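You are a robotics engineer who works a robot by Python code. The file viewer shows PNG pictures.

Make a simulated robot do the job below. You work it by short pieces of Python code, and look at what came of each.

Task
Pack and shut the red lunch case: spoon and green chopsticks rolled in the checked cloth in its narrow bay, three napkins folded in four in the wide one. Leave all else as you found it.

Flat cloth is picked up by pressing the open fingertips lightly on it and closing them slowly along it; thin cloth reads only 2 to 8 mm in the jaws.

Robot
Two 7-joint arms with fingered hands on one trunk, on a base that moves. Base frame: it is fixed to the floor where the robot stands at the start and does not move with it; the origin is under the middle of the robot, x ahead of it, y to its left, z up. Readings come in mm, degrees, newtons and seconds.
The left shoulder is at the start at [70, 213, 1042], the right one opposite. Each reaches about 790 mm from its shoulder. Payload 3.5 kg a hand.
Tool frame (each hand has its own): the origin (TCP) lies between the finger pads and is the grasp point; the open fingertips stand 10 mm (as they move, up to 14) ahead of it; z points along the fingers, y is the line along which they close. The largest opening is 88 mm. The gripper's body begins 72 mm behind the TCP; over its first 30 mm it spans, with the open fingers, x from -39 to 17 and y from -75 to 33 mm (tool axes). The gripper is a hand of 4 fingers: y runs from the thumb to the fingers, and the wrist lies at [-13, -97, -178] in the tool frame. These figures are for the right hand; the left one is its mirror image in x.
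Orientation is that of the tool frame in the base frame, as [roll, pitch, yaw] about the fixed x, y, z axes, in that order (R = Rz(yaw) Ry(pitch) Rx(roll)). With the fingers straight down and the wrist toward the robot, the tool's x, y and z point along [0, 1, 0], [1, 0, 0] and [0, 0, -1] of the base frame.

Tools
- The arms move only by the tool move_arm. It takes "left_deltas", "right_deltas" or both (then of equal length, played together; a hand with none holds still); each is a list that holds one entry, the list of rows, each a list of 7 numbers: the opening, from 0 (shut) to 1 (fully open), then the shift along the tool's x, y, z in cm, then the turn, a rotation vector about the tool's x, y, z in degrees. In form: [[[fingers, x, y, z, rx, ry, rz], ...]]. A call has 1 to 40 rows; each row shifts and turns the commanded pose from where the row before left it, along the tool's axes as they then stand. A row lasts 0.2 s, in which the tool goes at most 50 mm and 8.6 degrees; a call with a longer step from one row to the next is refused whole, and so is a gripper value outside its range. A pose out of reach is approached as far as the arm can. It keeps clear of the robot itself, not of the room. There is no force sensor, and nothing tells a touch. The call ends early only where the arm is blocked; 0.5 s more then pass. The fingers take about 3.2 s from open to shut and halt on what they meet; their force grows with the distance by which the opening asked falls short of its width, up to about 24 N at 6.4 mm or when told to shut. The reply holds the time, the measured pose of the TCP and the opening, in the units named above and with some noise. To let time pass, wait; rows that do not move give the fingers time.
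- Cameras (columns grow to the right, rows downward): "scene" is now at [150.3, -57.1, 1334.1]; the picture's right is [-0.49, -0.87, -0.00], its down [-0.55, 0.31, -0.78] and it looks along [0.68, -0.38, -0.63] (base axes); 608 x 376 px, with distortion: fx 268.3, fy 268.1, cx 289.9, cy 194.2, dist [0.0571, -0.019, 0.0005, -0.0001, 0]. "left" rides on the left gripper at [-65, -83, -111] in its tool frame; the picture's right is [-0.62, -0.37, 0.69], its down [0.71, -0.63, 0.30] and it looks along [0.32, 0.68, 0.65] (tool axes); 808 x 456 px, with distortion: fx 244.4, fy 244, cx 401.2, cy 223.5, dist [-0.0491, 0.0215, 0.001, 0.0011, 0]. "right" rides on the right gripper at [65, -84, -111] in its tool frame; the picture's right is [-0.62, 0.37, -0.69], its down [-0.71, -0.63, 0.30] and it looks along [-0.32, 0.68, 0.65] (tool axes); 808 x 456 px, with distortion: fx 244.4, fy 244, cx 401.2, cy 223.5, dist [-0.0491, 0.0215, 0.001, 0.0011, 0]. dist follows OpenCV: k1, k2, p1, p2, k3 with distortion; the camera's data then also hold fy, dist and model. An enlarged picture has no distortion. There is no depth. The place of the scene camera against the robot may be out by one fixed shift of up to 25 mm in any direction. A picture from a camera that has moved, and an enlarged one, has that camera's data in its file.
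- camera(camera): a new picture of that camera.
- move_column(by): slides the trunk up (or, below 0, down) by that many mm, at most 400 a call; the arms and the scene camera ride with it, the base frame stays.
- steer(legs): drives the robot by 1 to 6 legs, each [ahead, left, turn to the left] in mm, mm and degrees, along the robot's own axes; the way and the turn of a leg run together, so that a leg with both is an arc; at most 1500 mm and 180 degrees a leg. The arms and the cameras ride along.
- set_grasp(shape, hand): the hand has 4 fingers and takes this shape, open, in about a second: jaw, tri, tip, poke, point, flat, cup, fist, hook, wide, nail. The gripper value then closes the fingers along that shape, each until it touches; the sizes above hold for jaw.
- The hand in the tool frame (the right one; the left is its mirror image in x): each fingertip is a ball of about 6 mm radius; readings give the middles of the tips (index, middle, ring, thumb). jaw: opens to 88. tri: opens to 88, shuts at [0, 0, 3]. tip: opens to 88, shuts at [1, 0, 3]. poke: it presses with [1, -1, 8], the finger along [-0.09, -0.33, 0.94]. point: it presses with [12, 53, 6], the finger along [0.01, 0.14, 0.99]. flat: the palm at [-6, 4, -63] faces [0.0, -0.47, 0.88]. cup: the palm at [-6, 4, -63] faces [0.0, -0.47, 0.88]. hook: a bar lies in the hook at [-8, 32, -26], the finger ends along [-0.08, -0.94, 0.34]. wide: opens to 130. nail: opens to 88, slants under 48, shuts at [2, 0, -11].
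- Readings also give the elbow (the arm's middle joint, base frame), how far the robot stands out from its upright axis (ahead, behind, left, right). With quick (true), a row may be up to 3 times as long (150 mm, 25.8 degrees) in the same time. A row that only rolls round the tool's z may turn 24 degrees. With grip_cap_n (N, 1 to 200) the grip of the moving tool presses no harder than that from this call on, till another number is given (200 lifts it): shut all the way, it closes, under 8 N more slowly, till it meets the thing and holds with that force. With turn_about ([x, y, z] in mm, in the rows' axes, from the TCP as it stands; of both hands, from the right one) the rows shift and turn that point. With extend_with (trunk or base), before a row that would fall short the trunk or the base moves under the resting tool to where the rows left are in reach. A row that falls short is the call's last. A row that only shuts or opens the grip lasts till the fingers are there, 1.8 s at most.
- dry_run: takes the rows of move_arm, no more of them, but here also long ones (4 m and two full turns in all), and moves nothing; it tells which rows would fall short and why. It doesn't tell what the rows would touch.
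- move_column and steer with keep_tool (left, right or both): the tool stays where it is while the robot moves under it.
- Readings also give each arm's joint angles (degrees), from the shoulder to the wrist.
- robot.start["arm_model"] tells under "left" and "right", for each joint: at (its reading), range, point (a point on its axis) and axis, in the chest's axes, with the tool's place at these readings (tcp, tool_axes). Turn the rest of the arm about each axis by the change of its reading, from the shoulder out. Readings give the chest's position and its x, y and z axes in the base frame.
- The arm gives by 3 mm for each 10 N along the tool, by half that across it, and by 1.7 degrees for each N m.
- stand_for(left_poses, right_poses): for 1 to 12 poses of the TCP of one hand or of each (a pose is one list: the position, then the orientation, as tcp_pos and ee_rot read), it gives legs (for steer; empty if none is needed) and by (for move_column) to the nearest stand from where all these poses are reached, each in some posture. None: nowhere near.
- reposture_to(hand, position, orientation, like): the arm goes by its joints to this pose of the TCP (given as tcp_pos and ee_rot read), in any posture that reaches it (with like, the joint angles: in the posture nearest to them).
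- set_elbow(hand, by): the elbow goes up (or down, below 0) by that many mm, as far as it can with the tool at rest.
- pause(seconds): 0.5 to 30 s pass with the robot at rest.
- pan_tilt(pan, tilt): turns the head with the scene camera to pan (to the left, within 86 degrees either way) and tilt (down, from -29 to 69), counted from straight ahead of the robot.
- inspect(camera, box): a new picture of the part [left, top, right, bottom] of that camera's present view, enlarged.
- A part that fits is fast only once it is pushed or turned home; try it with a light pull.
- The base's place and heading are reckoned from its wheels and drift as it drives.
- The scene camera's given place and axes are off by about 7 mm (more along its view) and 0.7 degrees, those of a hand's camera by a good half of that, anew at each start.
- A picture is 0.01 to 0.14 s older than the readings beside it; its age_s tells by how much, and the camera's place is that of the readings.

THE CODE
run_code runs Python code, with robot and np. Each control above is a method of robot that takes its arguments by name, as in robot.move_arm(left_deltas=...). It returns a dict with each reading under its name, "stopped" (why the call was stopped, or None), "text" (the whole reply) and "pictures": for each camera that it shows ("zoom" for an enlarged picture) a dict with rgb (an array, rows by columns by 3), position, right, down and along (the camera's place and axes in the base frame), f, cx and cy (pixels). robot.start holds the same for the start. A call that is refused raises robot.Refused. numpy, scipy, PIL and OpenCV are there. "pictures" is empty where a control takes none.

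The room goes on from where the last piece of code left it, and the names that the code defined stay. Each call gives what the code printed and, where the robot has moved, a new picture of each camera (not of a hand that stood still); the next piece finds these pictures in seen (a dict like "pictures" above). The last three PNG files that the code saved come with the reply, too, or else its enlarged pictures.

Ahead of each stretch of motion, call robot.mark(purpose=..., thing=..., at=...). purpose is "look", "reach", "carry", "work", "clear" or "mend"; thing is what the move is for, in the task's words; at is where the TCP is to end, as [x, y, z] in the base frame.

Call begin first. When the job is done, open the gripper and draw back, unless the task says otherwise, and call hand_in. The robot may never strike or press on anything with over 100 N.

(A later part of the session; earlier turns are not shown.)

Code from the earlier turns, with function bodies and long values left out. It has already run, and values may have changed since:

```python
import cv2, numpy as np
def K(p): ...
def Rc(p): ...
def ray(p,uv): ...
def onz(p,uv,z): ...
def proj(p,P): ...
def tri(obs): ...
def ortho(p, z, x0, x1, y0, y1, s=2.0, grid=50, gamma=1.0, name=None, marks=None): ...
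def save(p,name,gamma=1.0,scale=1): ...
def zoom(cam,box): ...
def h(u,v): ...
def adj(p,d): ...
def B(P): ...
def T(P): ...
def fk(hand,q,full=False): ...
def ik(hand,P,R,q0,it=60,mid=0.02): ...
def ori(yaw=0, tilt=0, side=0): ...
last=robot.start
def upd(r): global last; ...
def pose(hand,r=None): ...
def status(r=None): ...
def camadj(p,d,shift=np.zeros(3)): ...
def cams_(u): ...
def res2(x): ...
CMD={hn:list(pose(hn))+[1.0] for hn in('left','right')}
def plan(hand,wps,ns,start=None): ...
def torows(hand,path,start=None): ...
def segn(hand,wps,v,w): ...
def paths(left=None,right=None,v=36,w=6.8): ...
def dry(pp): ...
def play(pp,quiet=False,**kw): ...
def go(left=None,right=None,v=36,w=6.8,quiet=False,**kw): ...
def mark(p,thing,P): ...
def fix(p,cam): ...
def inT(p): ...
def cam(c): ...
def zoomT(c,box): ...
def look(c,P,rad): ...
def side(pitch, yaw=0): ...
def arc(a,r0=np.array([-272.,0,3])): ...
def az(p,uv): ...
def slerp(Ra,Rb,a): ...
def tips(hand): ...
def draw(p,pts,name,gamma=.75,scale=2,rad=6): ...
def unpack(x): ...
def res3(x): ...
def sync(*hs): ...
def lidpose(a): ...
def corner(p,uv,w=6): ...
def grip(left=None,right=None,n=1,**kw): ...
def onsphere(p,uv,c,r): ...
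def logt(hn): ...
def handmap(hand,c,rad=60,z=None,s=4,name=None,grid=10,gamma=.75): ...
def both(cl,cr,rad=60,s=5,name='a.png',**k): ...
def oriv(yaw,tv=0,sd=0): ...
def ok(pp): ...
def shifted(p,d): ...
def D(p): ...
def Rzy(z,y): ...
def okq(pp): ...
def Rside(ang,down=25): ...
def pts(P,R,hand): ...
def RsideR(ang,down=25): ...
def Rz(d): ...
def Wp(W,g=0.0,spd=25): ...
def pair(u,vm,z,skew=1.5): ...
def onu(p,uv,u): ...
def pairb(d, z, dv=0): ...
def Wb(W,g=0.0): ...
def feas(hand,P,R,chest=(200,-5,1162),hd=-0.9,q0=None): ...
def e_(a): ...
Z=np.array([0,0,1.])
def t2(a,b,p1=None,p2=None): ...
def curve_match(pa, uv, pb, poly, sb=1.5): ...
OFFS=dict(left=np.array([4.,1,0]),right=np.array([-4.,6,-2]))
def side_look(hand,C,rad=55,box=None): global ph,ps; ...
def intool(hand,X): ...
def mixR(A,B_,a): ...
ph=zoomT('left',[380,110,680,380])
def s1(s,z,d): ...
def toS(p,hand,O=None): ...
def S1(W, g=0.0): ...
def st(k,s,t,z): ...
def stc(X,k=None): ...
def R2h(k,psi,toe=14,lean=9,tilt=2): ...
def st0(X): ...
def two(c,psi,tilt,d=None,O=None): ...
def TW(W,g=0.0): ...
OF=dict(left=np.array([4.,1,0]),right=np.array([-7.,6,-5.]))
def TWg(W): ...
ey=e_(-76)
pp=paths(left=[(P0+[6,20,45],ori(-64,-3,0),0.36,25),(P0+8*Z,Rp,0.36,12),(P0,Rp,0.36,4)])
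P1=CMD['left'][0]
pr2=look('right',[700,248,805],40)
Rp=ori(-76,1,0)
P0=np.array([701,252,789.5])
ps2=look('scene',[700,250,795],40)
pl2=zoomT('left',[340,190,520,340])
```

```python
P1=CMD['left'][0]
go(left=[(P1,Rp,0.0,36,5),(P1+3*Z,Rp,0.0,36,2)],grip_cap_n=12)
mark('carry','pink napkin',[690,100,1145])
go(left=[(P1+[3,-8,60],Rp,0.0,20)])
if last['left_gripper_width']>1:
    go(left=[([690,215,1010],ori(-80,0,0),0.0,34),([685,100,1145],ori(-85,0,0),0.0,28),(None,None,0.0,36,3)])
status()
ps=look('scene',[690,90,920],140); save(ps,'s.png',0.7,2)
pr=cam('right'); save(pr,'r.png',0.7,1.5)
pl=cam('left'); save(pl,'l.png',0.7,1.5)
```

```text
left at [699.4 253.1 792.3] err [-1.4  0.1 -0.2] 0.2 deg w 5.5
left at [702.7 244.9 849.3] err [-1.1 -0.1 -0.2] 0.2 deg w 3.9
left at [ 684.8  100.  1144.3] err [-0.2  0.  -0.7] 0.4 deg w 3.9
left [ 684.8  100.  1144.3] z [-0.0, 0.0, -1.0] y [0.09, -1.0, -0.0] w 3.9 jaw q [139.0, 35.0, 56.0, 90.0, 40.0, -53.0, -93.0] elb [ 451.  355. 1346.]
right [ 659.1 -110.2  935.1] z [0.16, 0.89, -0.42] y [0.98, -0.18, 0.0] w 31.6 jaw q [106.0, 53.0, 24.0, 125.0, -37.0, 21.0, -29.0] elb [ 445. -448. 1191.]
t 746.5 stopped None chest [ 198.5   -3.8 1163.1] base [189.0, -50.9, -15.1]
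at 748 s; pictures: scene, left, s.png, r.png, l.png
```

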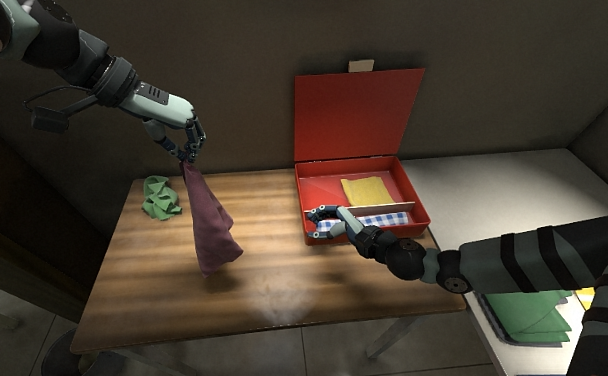

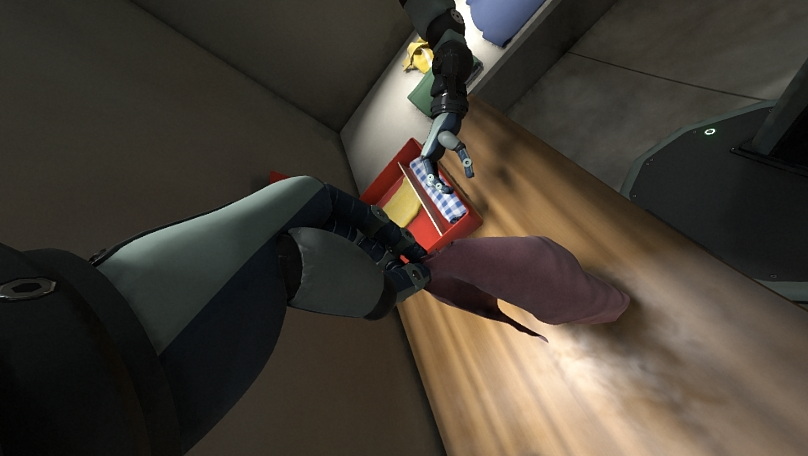

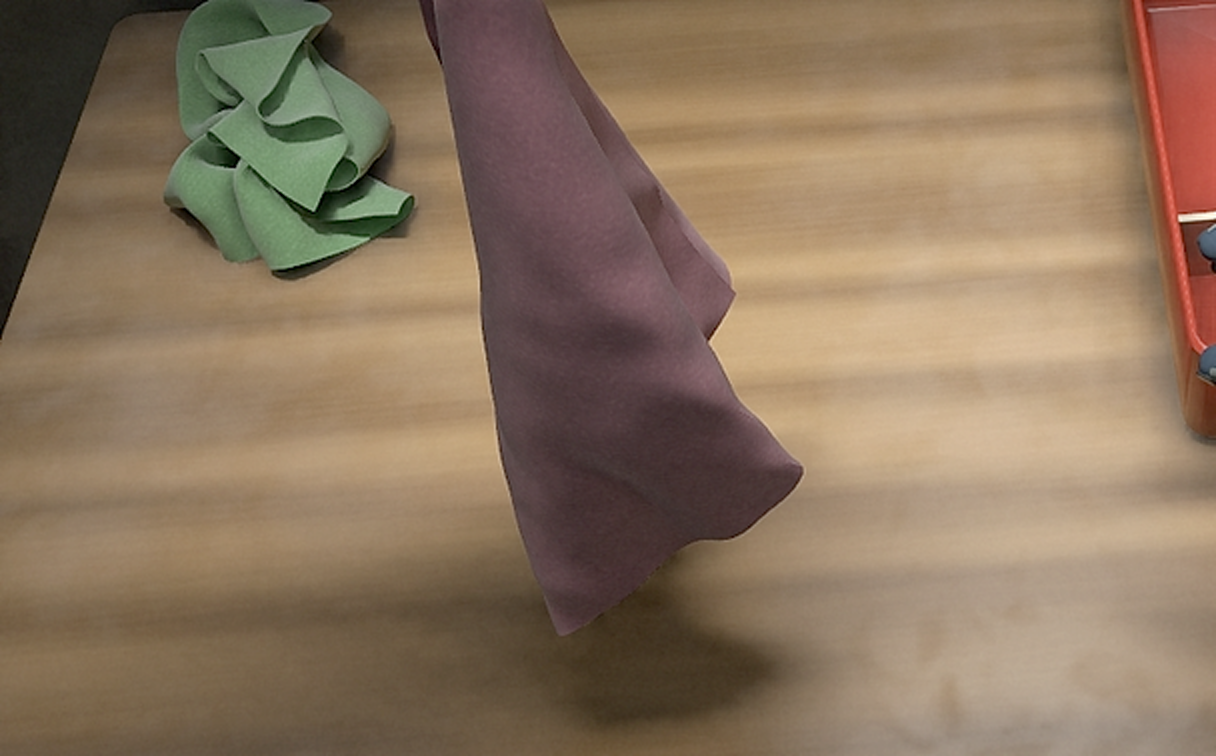

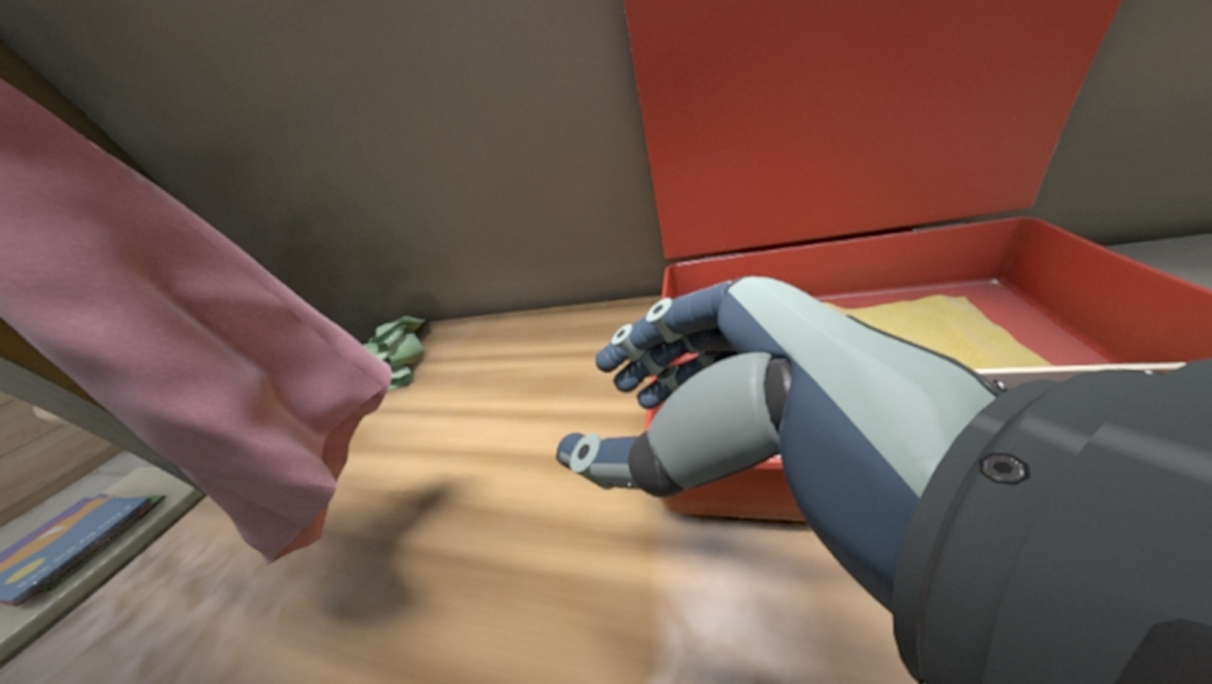

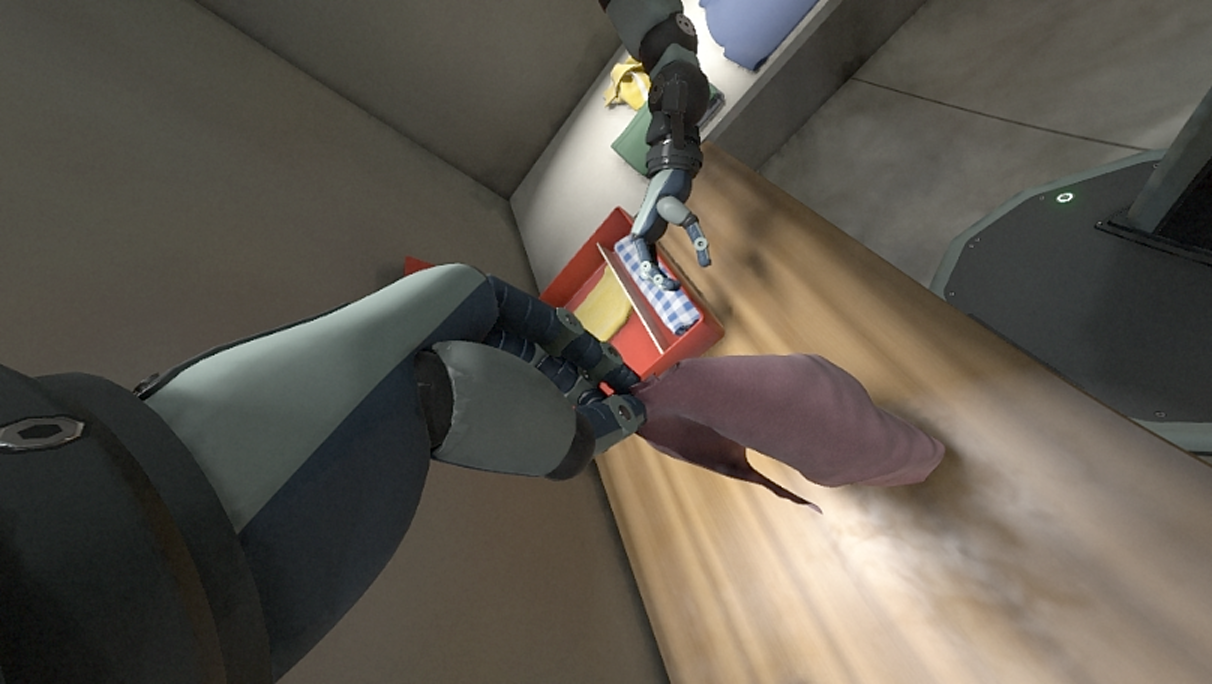

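```python
ps=look('scene',[690,70,890],95); save(ps,'s.png',0.6,2)
pr=zoomT('right',[60,150,330,400]); save(pr,'r.png',0.6,1.5)
pl=zoomT('left',[380,200,650,360]); save(pl,'l.png',0.5,1.5)
pt=look('scene',[682,98,1130],40)
```

```text
at 748 s; pictures: s.png, r.png, l.png
```

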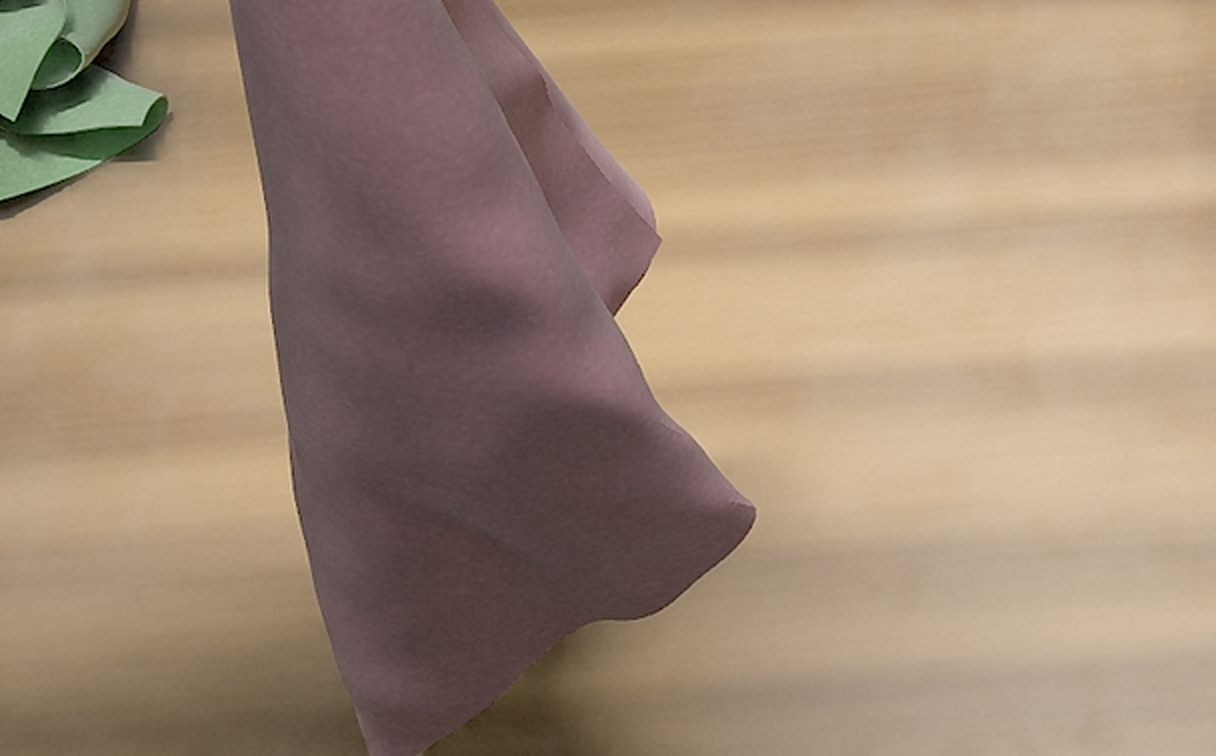

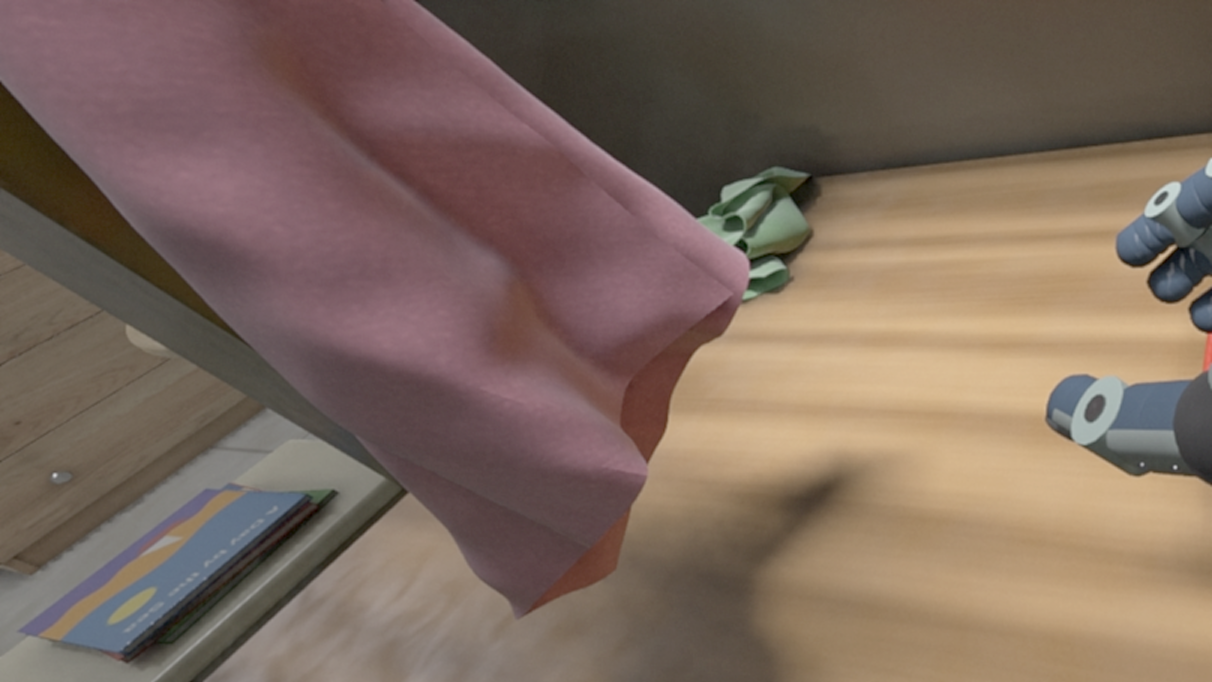

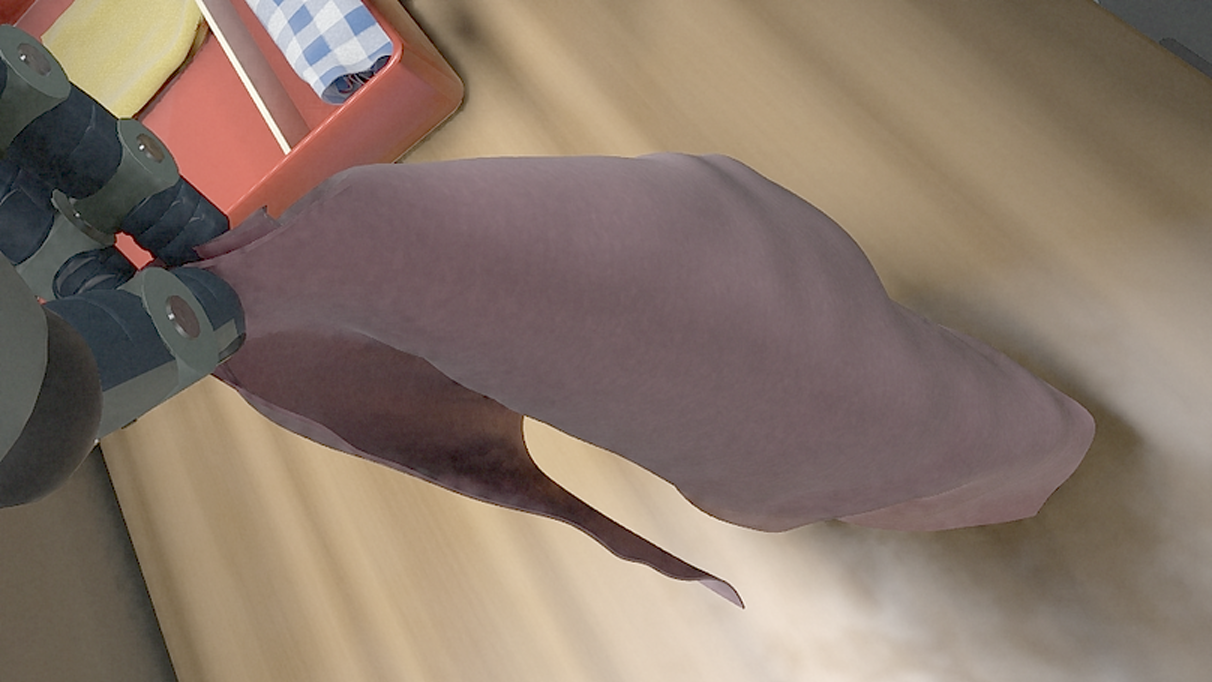

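```python
prs=toS(pr,'right'); pls=toS(pl,'left')
print('corner',t2((662,240),(733,291),ps,prs))
print('far lobe',t2((652,215),(747,265),ps,prs))
print('near lobe',t2((756,512),(645,474),ps,prs))
print('low',t2((390,765),(521,617),ps,prs))
for a in [(645,275),(617,315)]: print('lower',curve_match(ps,h(*a),prs,[(733,291),(690,330),(650,362),(628,385),(620,420)]))
for a in [(625,200),(580,145),(545,75)]: print('upper',curve_match(ps,h(*a),prs,[(733,291),(690,258),(640,220),(580,165),(520,120),(430,45)]))
print('left flap',[onz(pls,np.array((744,607))/1.5,z) for z in (900,920,940)])
print('lowest',[onz(pls,np.array((1037,516))/1.5,z) for z in (810,830)],tri([(pls,np.array((1037,516))/1.5),(prs,np.array((615,570))/1.5)]))
save(pt,'s.png',0.55,1.5)
```

```text
corner (array([701.2,  59.3, 917. ]), [0.1, 0.1])
far lobe (array([711.2,  61.4, 917.9]), [2.5, 2.5])
near lobe (array([630.5,  37.4, 910.4]), [0.0, 0.0])
low (array([603.5, 129.2, 853.2]), [1.2, 1.2])
lower (array([692.6,  63.2, 915.8]), np.float64(0.1))
lower (array([683.6,  69.8, 913.6]), np.float64(0.3))
upper (array([700.1,  64.6, 936.5]), np.float64(0.3))
upper (array([698.8,  70.4, 961.2]), np.float64(0.4))
upper (array([696. ,  72.2, 991.3]), np.float64(0.5))
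left flap [array([704.1, 137.2, 900. ]), array([699., 139., 920.]), array([693.8, 140.8, 940. ])]
lowest [array([636. , 143.5, 810. ]), array([635. , 144.7, 830. ])] (array([633.1, 144.6, 821.3]), [2.4, 2.4])
at 748 s; pictures: s.png
```

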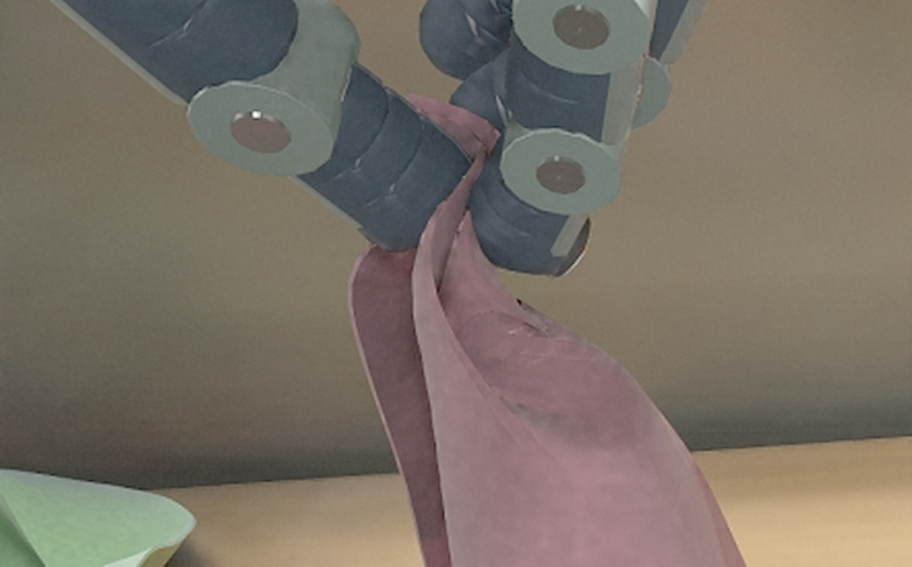

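```python
for P in ([700,100,1140],[730,60,1140],[720,110,1135]):
    for yw in (30,55,75):
        pp=paths(left=[(P,ori(-25,0,0),0.0),(P,ori(yw,0,0),0.0)])
        ax=np.array(P)-OF['left']; rot=yw+85
        C=ax+44*e_(66+rot); C[2]=915; ang=(100+rot)-270
        print(P,yw,okq(pp),feas('left',P,ori(yw,0,0),q0=[131,31,81,106,80,-2,20]),'corner',C.round(),'ang',ang,feas('right',C,RsideR(max(ang,-40),15),q0=[106,53,24,125,-37,21,-29]))
```

```text
[700, 100, 1140] 30 True ([154, 4, 48, 100, 66, -24, 21], 0, 0, 16) corner [652.  98. 915.] ang -55 ([14, 0, 106, 106, -68, 32, -112], 0, 0, 16)
[700, 100, 1140] 55 True ([154, -11, 37, 89, 68, -41, 37], 0, 0, 12) corner [656.  80. 915.] ang -30 ([30, 17, 94, 112, -61, 43, -90], 0, 0, 23)
[700, 100, 1140] 75 False ([150, -23, 24, 77, 70, -60, 43], 3, 1, 0) corner [665.  67. 915.] ang -10 ([74, 28, 54, 112, -43, 37, -35], 0, 0, 32)
[730, 60, 1140] 30 True ([149, -4, 46, 87, 65, -28, 19], 0, 0, 19) corner [682.  58. 915.] ang -55 ([22, 10, 104, 108, -66, 39, -102], 0, 0, 18)
[730, 60, 1140] 55 False ([148, -21, 31, 73, 68, -49, 32], 0, 0, 2) corner [686.  40. 915.] ang -30 ([45, 26, 82, 112, -57, 47, -70], 0, 0, 27)
[730, 60, 1140] 75 False ([144, -23, 9, 64, 60, -73, 46], 58, 12, 0) corner [695.  27. 915.] ang -10 ([80, 32, 49, 109, -41, 31, -27], 0, 0, 35)
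[720, 110, 1135] 30 True ([152, 4, 45, 97, 65, -23, 18], 0, 0, 18) corner [672. 108. 915.] ang -55 ([20, -1, 104, 101, -68, 36, -106], 0, 0, 16)
[720, 110, 1135] 55 True ([151, -11, 34, 85, 67, -41, 34], 0, 0, 12) corner [676.  90. 915.] ang -30 ([39, 16, 88, 107, -60, 47, -80], 0, 0, 24)
[720, 110, 1135] 75 False ([147, -23, 19, 72, 69, -60, 41], 5, 1, 0) corner [685.  77. 915.] ang -10 ([77, 25, 53, 107, -40, 37, -28], 0, 0, 37)
at 748 s; pictures: scene
```

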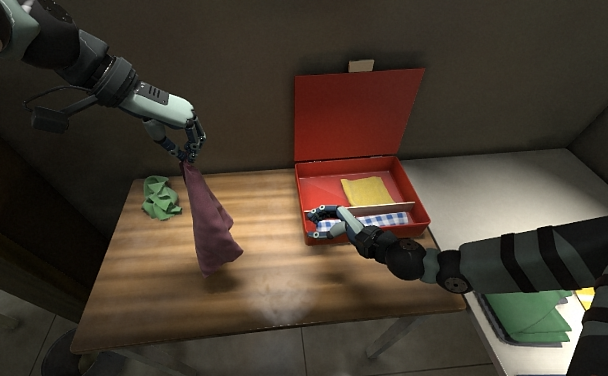

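```python
pp=paths(left=[([700,105,1141],ori(-15,0,0),0.0),([715,110,1138],ori(55,0,0),0.0),(None,None,0.0,36,4)],right=[([650,-80,930],RsideR(-16,22),0.38),([640,-45,925],RsideR(-22,18),0.38),(None,None,0.38,36,4)],w=7)
if ok(pp):
    mark('work','pink napkin',[715,110,1138])
    play(pp); upd(robot.pause(seconds=2)); status()
    ps=look('scene',[690,90,900],100); save(ps,'s.png',0.6,2)
    pr=zoomT('right',[130,120,480,400]); save(pr,'r.png',0.6,1.5)
```

```text
left at [ 715.1  110.1 1137.3] err [ 0.1  0.1 -0.7] 0.3 deg w 3.5
right at [639.4 -45.3 924.9] err [-0.6 -0.3 -0.1] 0.2 deg w 31.6
left [ 715.   110.  1137.4] z [0.0, 0.0, -1.0] y [0.57, 0.82, 0.0] w 3.5 jaw q [150.0, -8.0, 38.0, 86.0, 73.0, -38.0, 33.0] elb [ 431.  144. 1404.]
right [639.1 -45.6 925.1] z [0.36, 0.88, -0.31] y [0.93, -0.37, -0.0] w 31.6 jaw q [79.0, 39.0, 38.0, 128.0, -69.0, 42.0, -54.0] elb [ 489. -393. 1095.]
t 756.9 stopped None chest [ 198.3   -4.6 1164. ] base [189.0, -50.9, -15.1]
at 758 s; pictures: scene, right, left, s.png, r.png
```

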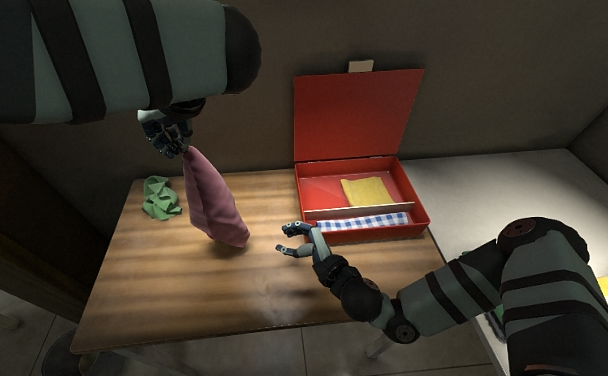

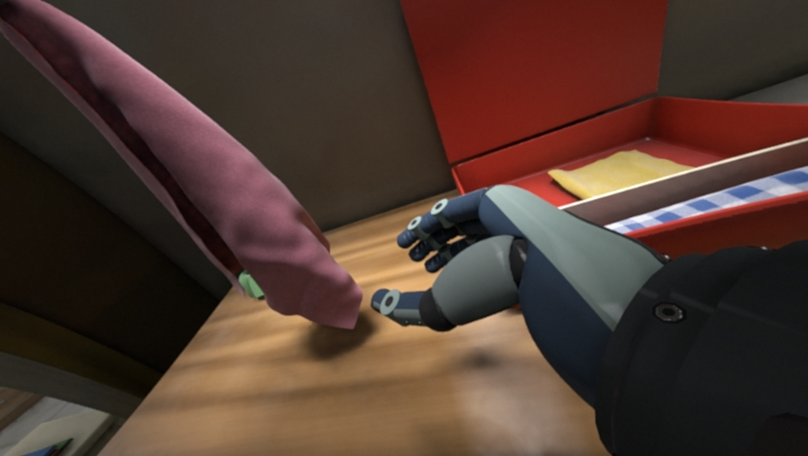

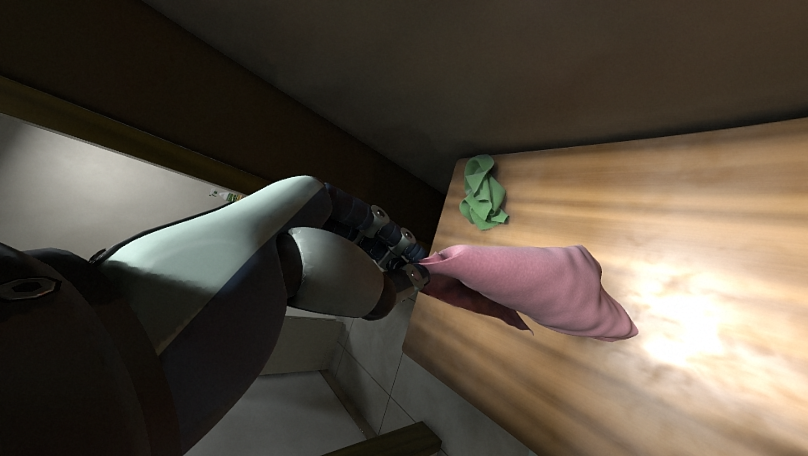

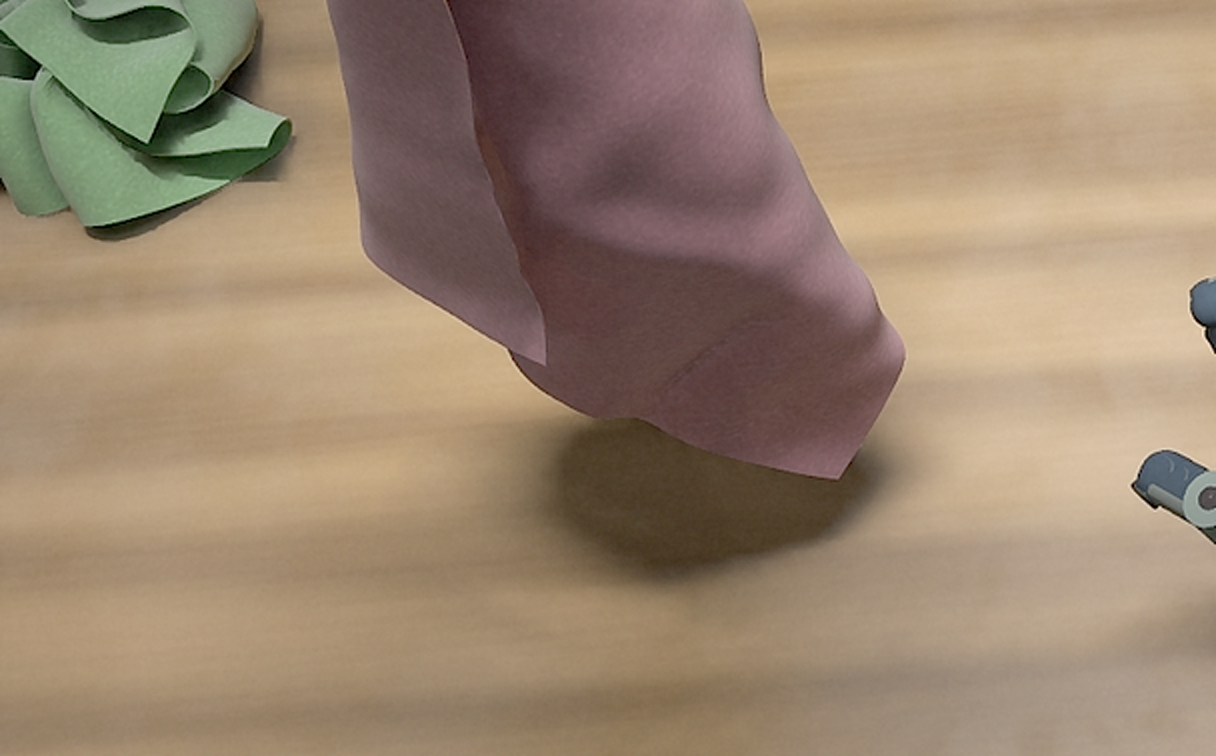

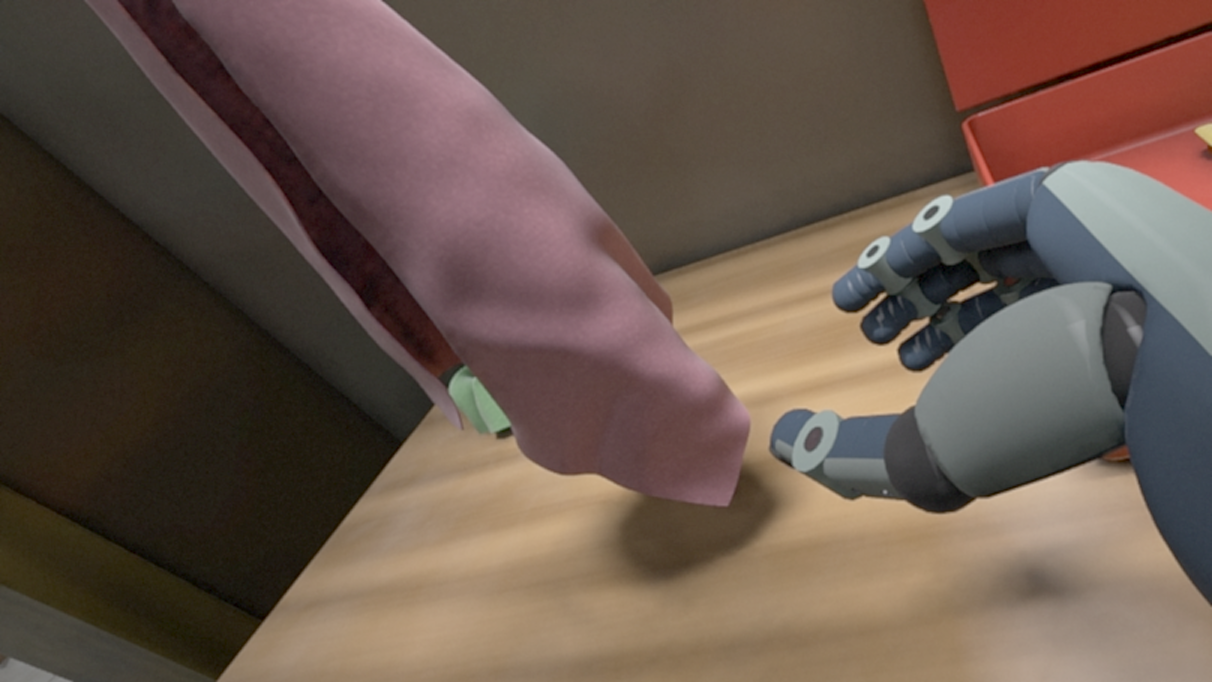

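```python
prs=toS(pr,'right')
Cn,res=t2((547,365),(462,429),ps,prs); print('corner',Cn,res)
print('lowest',t2((840,479),(728,506),ps,prs))
for a in [(470,320),(400,280),(366,250)]: print('lower',curve_match(ps,h(*a),prs,[(462,429),(435,402),(400,365),(372,335)]))
for a in [(535,300),(505,220),(478,150),(468,70)]: print('upper',curve_match(ps,h(*a),prs,[(462,429),(452,398),(415,358),(372,315),(325,255),(280,185),(220,125),(160,60)]))
for a in [(512,352),(600,418),(700,445)]: print('body bottom',curve_match(ps,h(*a),prs,[(470,370),(510,425),(525,455),(560,473),(600,476),(660,497),(728,506)]))
pl=cam('left'); pls=toS(pl,'left')
for uv in [(533,333),(520,328),(500,322),(480,313),(530,318),(560,331),(600,340)]: print(uv,onz(pls,uv,915).round())
```

```text
corner [673.3 108.9 918.4] [0.0, 0.0]
lowest (array([689.3,  51.3, 818.1]), [0.8, 0.8])
lower (array([688.1, 128.9, 918.9]), np.float64(0.2))
lower (array([701.9, 147.6, 918.8]), np.float64(0.2))
lower (array([708. , 155.2, 924.4]), np.float64(0.3))
upper (array([680.2, 108.1, 937.1]), np.float64(0.1))
upper (array([682.5, 108.1, 968. ]), np.float64(0.3))
upper (array([687.3, 109.5, 989.3]), np.float64(0.4))
upper (array([ 691.5,  106.2, 1013.1]), np.float64(0.4))
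body bottom (array([699.9, 127.9, 883.8]), np.float64(0.2))
body bottom (array([685.4, 106.8, 870.9]), np.float64(0.0))
body bottom (array([685.6,  84.1, 851.8]), np.float64(0.0))
(533, 333) [676. 109. 915.]
(520, 328) [676. 124. 915.]
(500, 322) [673. 149. 915.]
(480, 313) [674. 178. 915.]
(530, 318) [691. 115. 915.]
(560, 331) [689.  83. 915.]
(600, 340) [694.  49. 915.]
at 758 s; pictures: none, as the robot has not moved
```

```python
Rg=RsideR(-40,12); G=Cn+11*np.array([.3,0,.95])+11*e_(53)+OFFS['right']-3*Rg[:,1]; pre=G-36*Rg[:,2]
print(G,pre)
pp=paths(right=[(pre+[-14,-45,2],RsideR(-33,15),0.3,24),(pre,Rg,0.25,14)])
print(okq(paths(right=[(pre+[-14,-45,2],RsideR(-33,15),0.3),(pre,Rg,0.25),(G,Rg,0.25)])))
if ok(pp):
    mark('reach','pink napkin corner',G)
    play(pp); status()
    side_look('right',[670,105,925])
```

```text
[677.  125.6 926.8] [654.3  98.6 934.3]
True
right at [653.1  99.6 934.4] err [-1.2  1.   0.1] 0.3 deg w 21.8
left [ 714.7  111.3 1137.7] z [0.0, 0.0, -1.0] y [0.57, 0.82, 0.0] w 3.5 jaw q [150.0, -9.0, 38.0, 86.0, 73.0, -38.0, 33.0] elb [ 431.  143. 1403.]
right [653.1  99.6 934.4] z [0.63, 0.75, -0.21] y [0.77, -0.64, 0.0] w 21.8 jaw q [28.0, 3.0, 91.0, 105.0, -81.0, 40.0, -105.0] elb [ 402. -205.  903.]
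t 759.9 stopped None chest [ 197.7   -3.4 1163.8] base [189.0, -50.9, -15.1]
at 760 s; pictures: scene, right, s.png, h.png
```

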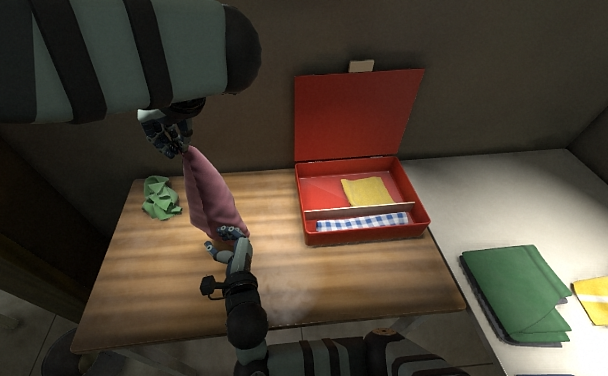

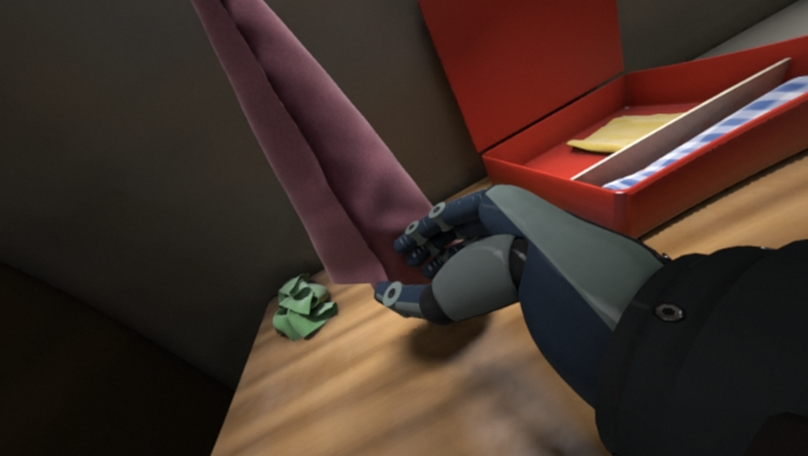

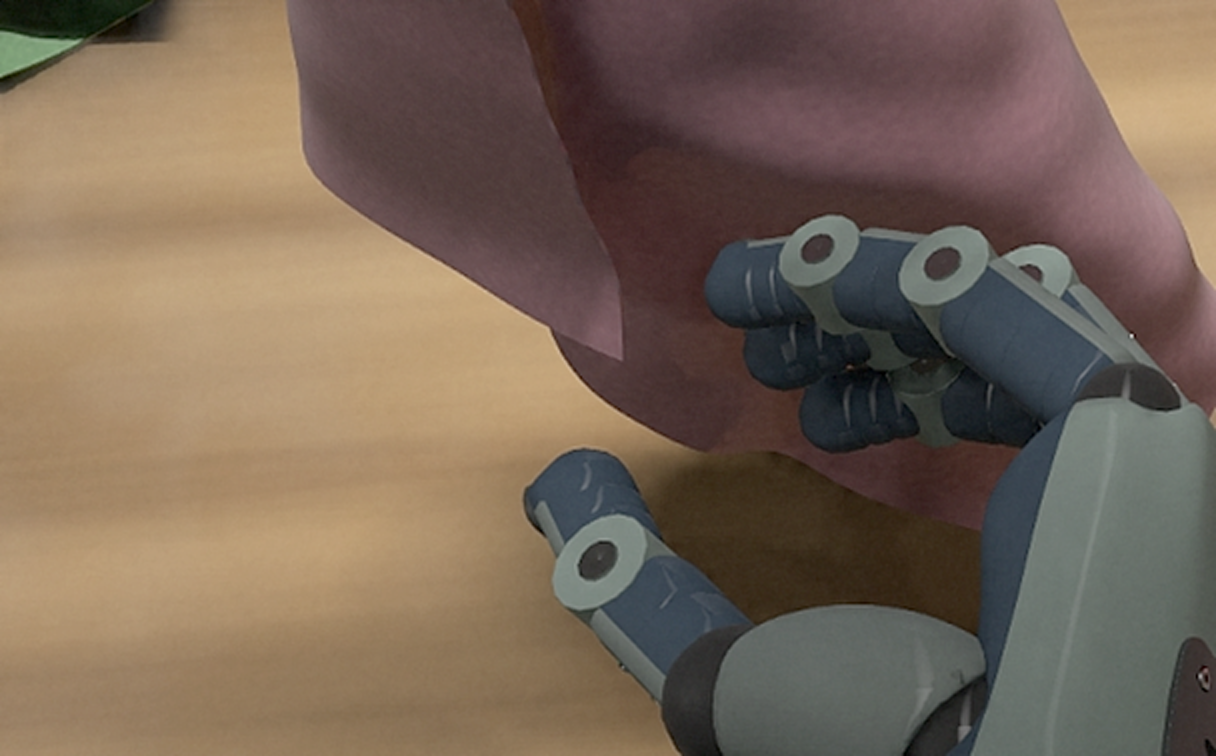

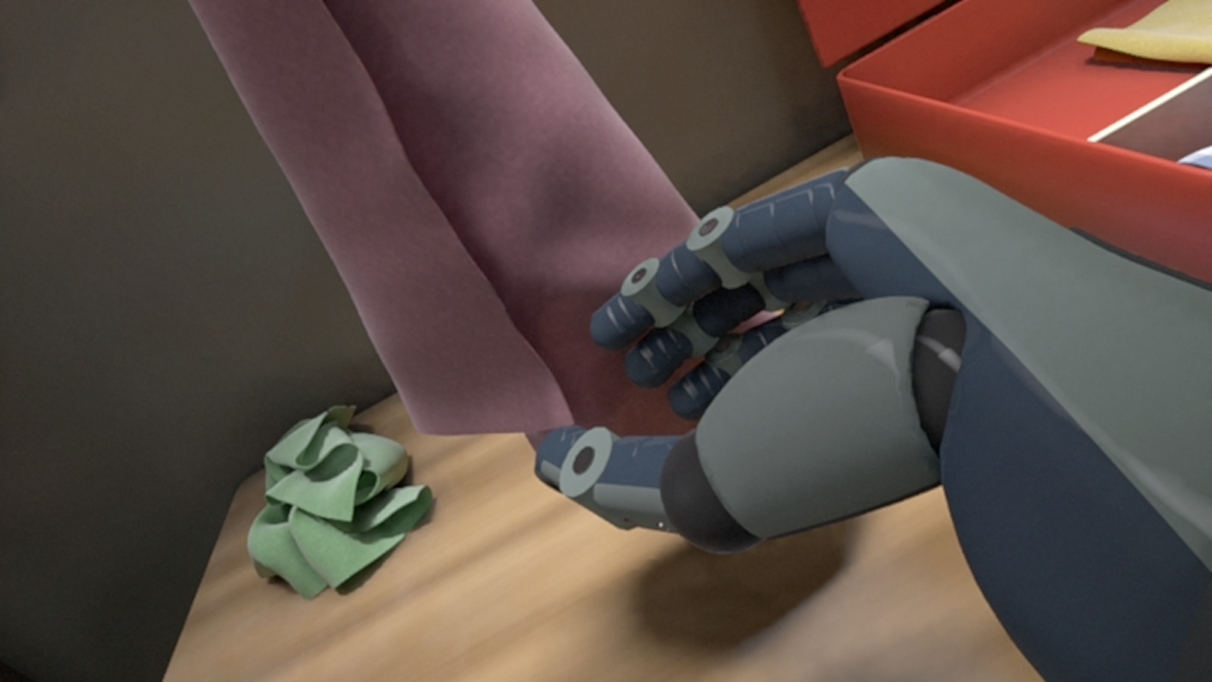

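```python
phs=toS(ph,'right')
X,res=t2((622,361),(578,429),ps,phs); print('corner',X,res,intool('right',X))
for a in [(615,275),(580,200),(548,105),(515,10)]:
    X,_=curve_match(ps,h(*a),phs,[(578,429),(556,380),(520,332),(470,250),(410,165),(375,85),(325,0)]); print('upper',X,_,intool('right',X))
for a in [(550,328),(430,255),(320,180)]:
    X,_=curve_match(ps,h(*a),phs,[(578,429),(525,433),(470,433),(418,432)]); print('lower',X,_,intool('right',X))
for t,a in zip(tips('right')[[0,3]],[(748,285),(585,495)]): print(proj(ps,t-OFFS['right'])[0]*2,a)
```

```text
corner [672.4 108.4 919.2] [1.4, 1.4] [-12.4   2.3  24.2]
upper [666.5 103.1 950.7] 0.0 [16.7  1.2 10.1]
upper [658.8 100.2 980.6] 0.6 [44.5 -2.8 -3.1]
upper [661.8 100.5 997.8] 0.2 [61.8 -0.7 -4.6]
upper [ 652.    95.5 1031.3] 7.4 [ 92.5  -5.  -21.4]
lower [676.9 119.4 922.8] 0.4 [-6.6 -1.3 34.6]
lower [689.6 136.9 924.9] 0.3 [-0.1 -2.7 55.3]
lower [705.1 154.7 923.5] 5.2 [ 3.4 -2.1 78.6]
[757.3 261.2] (748, 285)
[597.5 478.1] (585, 495)
at 760 s; pictures: none, as the robot has not moved
```

```python
P,R,_=CMD['right']; G=P+R@np.array([-1,-1,31.])
go(right=[(G,R,0.25,7)])
side_look('right',[675,112,925],50)
```

```text
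right at [671.9 121.7 926.9] err [-1.  -0.6  0. ] 0.1 deg w 21.8
at 764 s; pictures: scene, right, s.png, h.png
```

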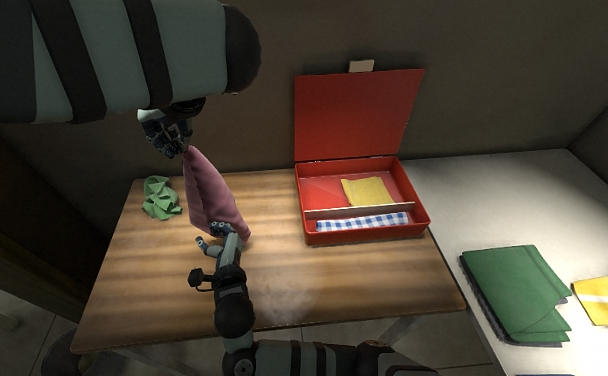

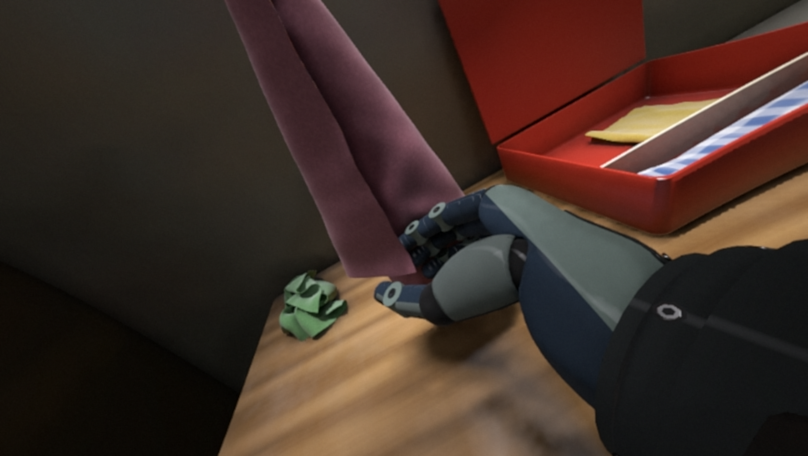

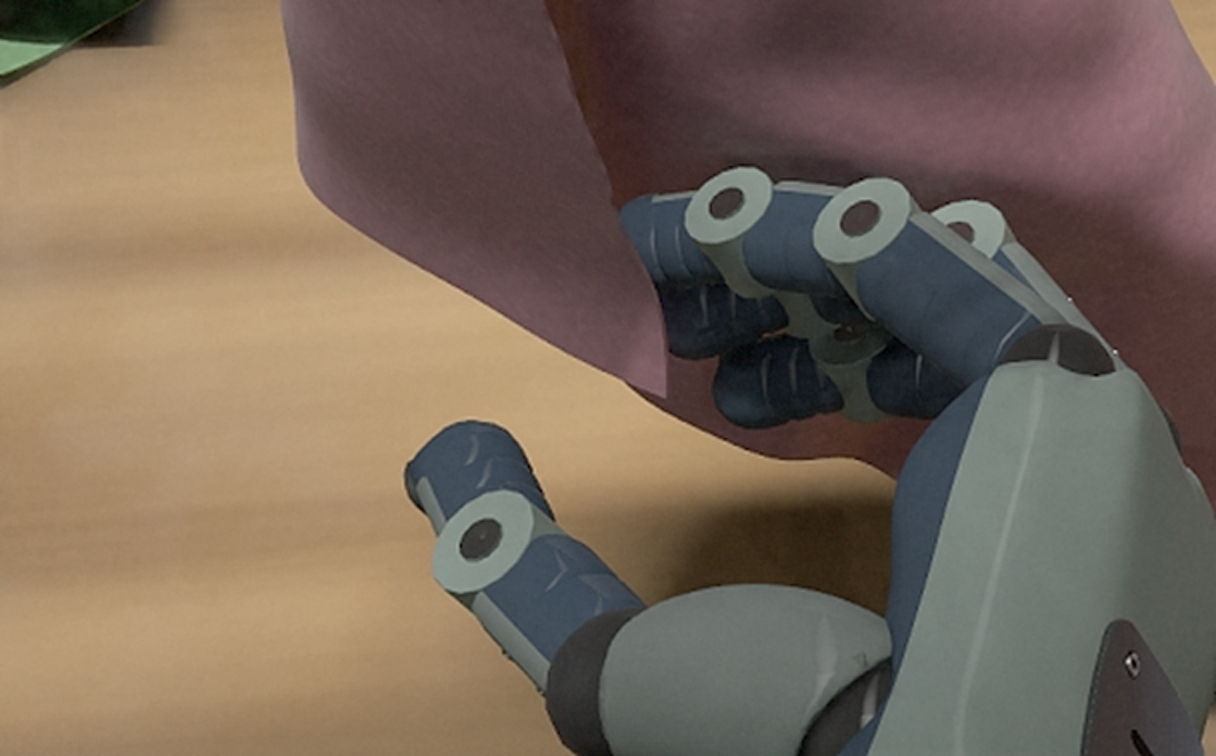

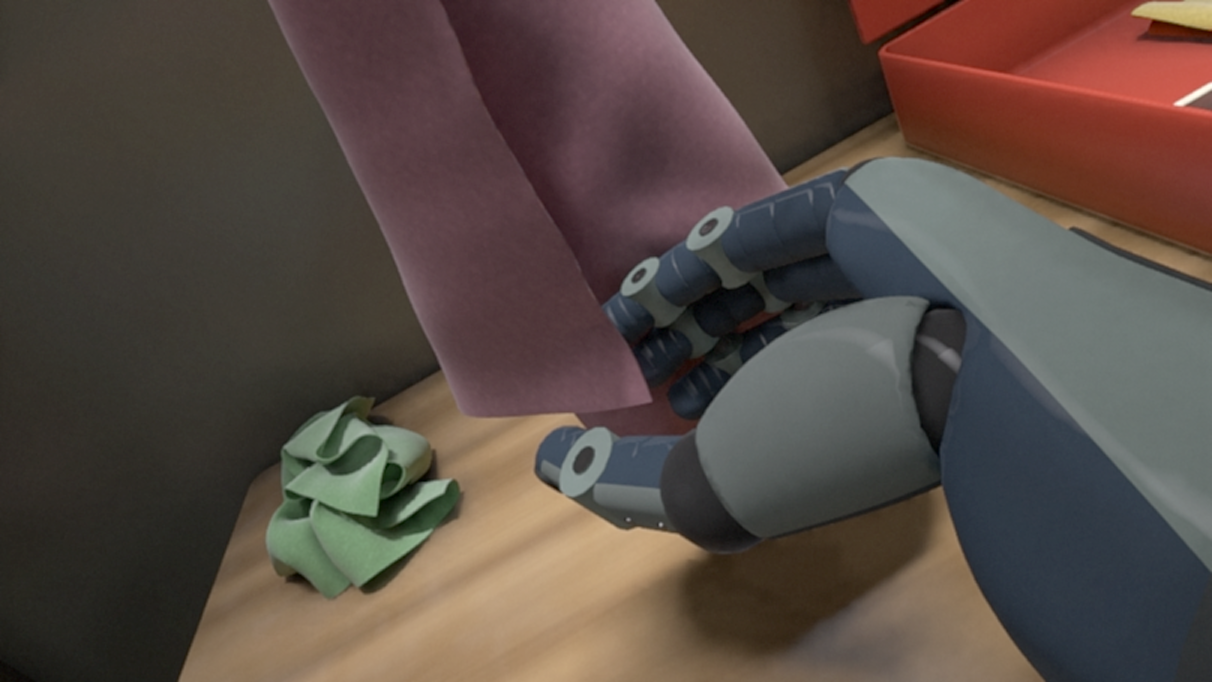

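```python
phs=toS(ph,'right')
X,res=t2((667,398),(653,402),ps,phs); c=intool('right',X); print('corner',X,res,c)
d=np.clip(c-np.array([-11,c[1],-8]),-4,4); print(d)
P,R,_=CMD['right']
go(right=[(P+R@d,R,0.0,36,5),(None,None,0.0,36,2)],grip_cap_n=12)
side_look('right',[675,112,925],50)
```

```text
corner [670.6 108.1 923. ] [0.5, 0.5] [-7.7  0.8 -7.8]
[3.3 0.  0.2]
right at [672.1 122.5 929.5] err [-1.4 -0.5 -0.6] 0.1 deg w 0.0
at 771 s; pictures: scene, right, s.png, h.png
```

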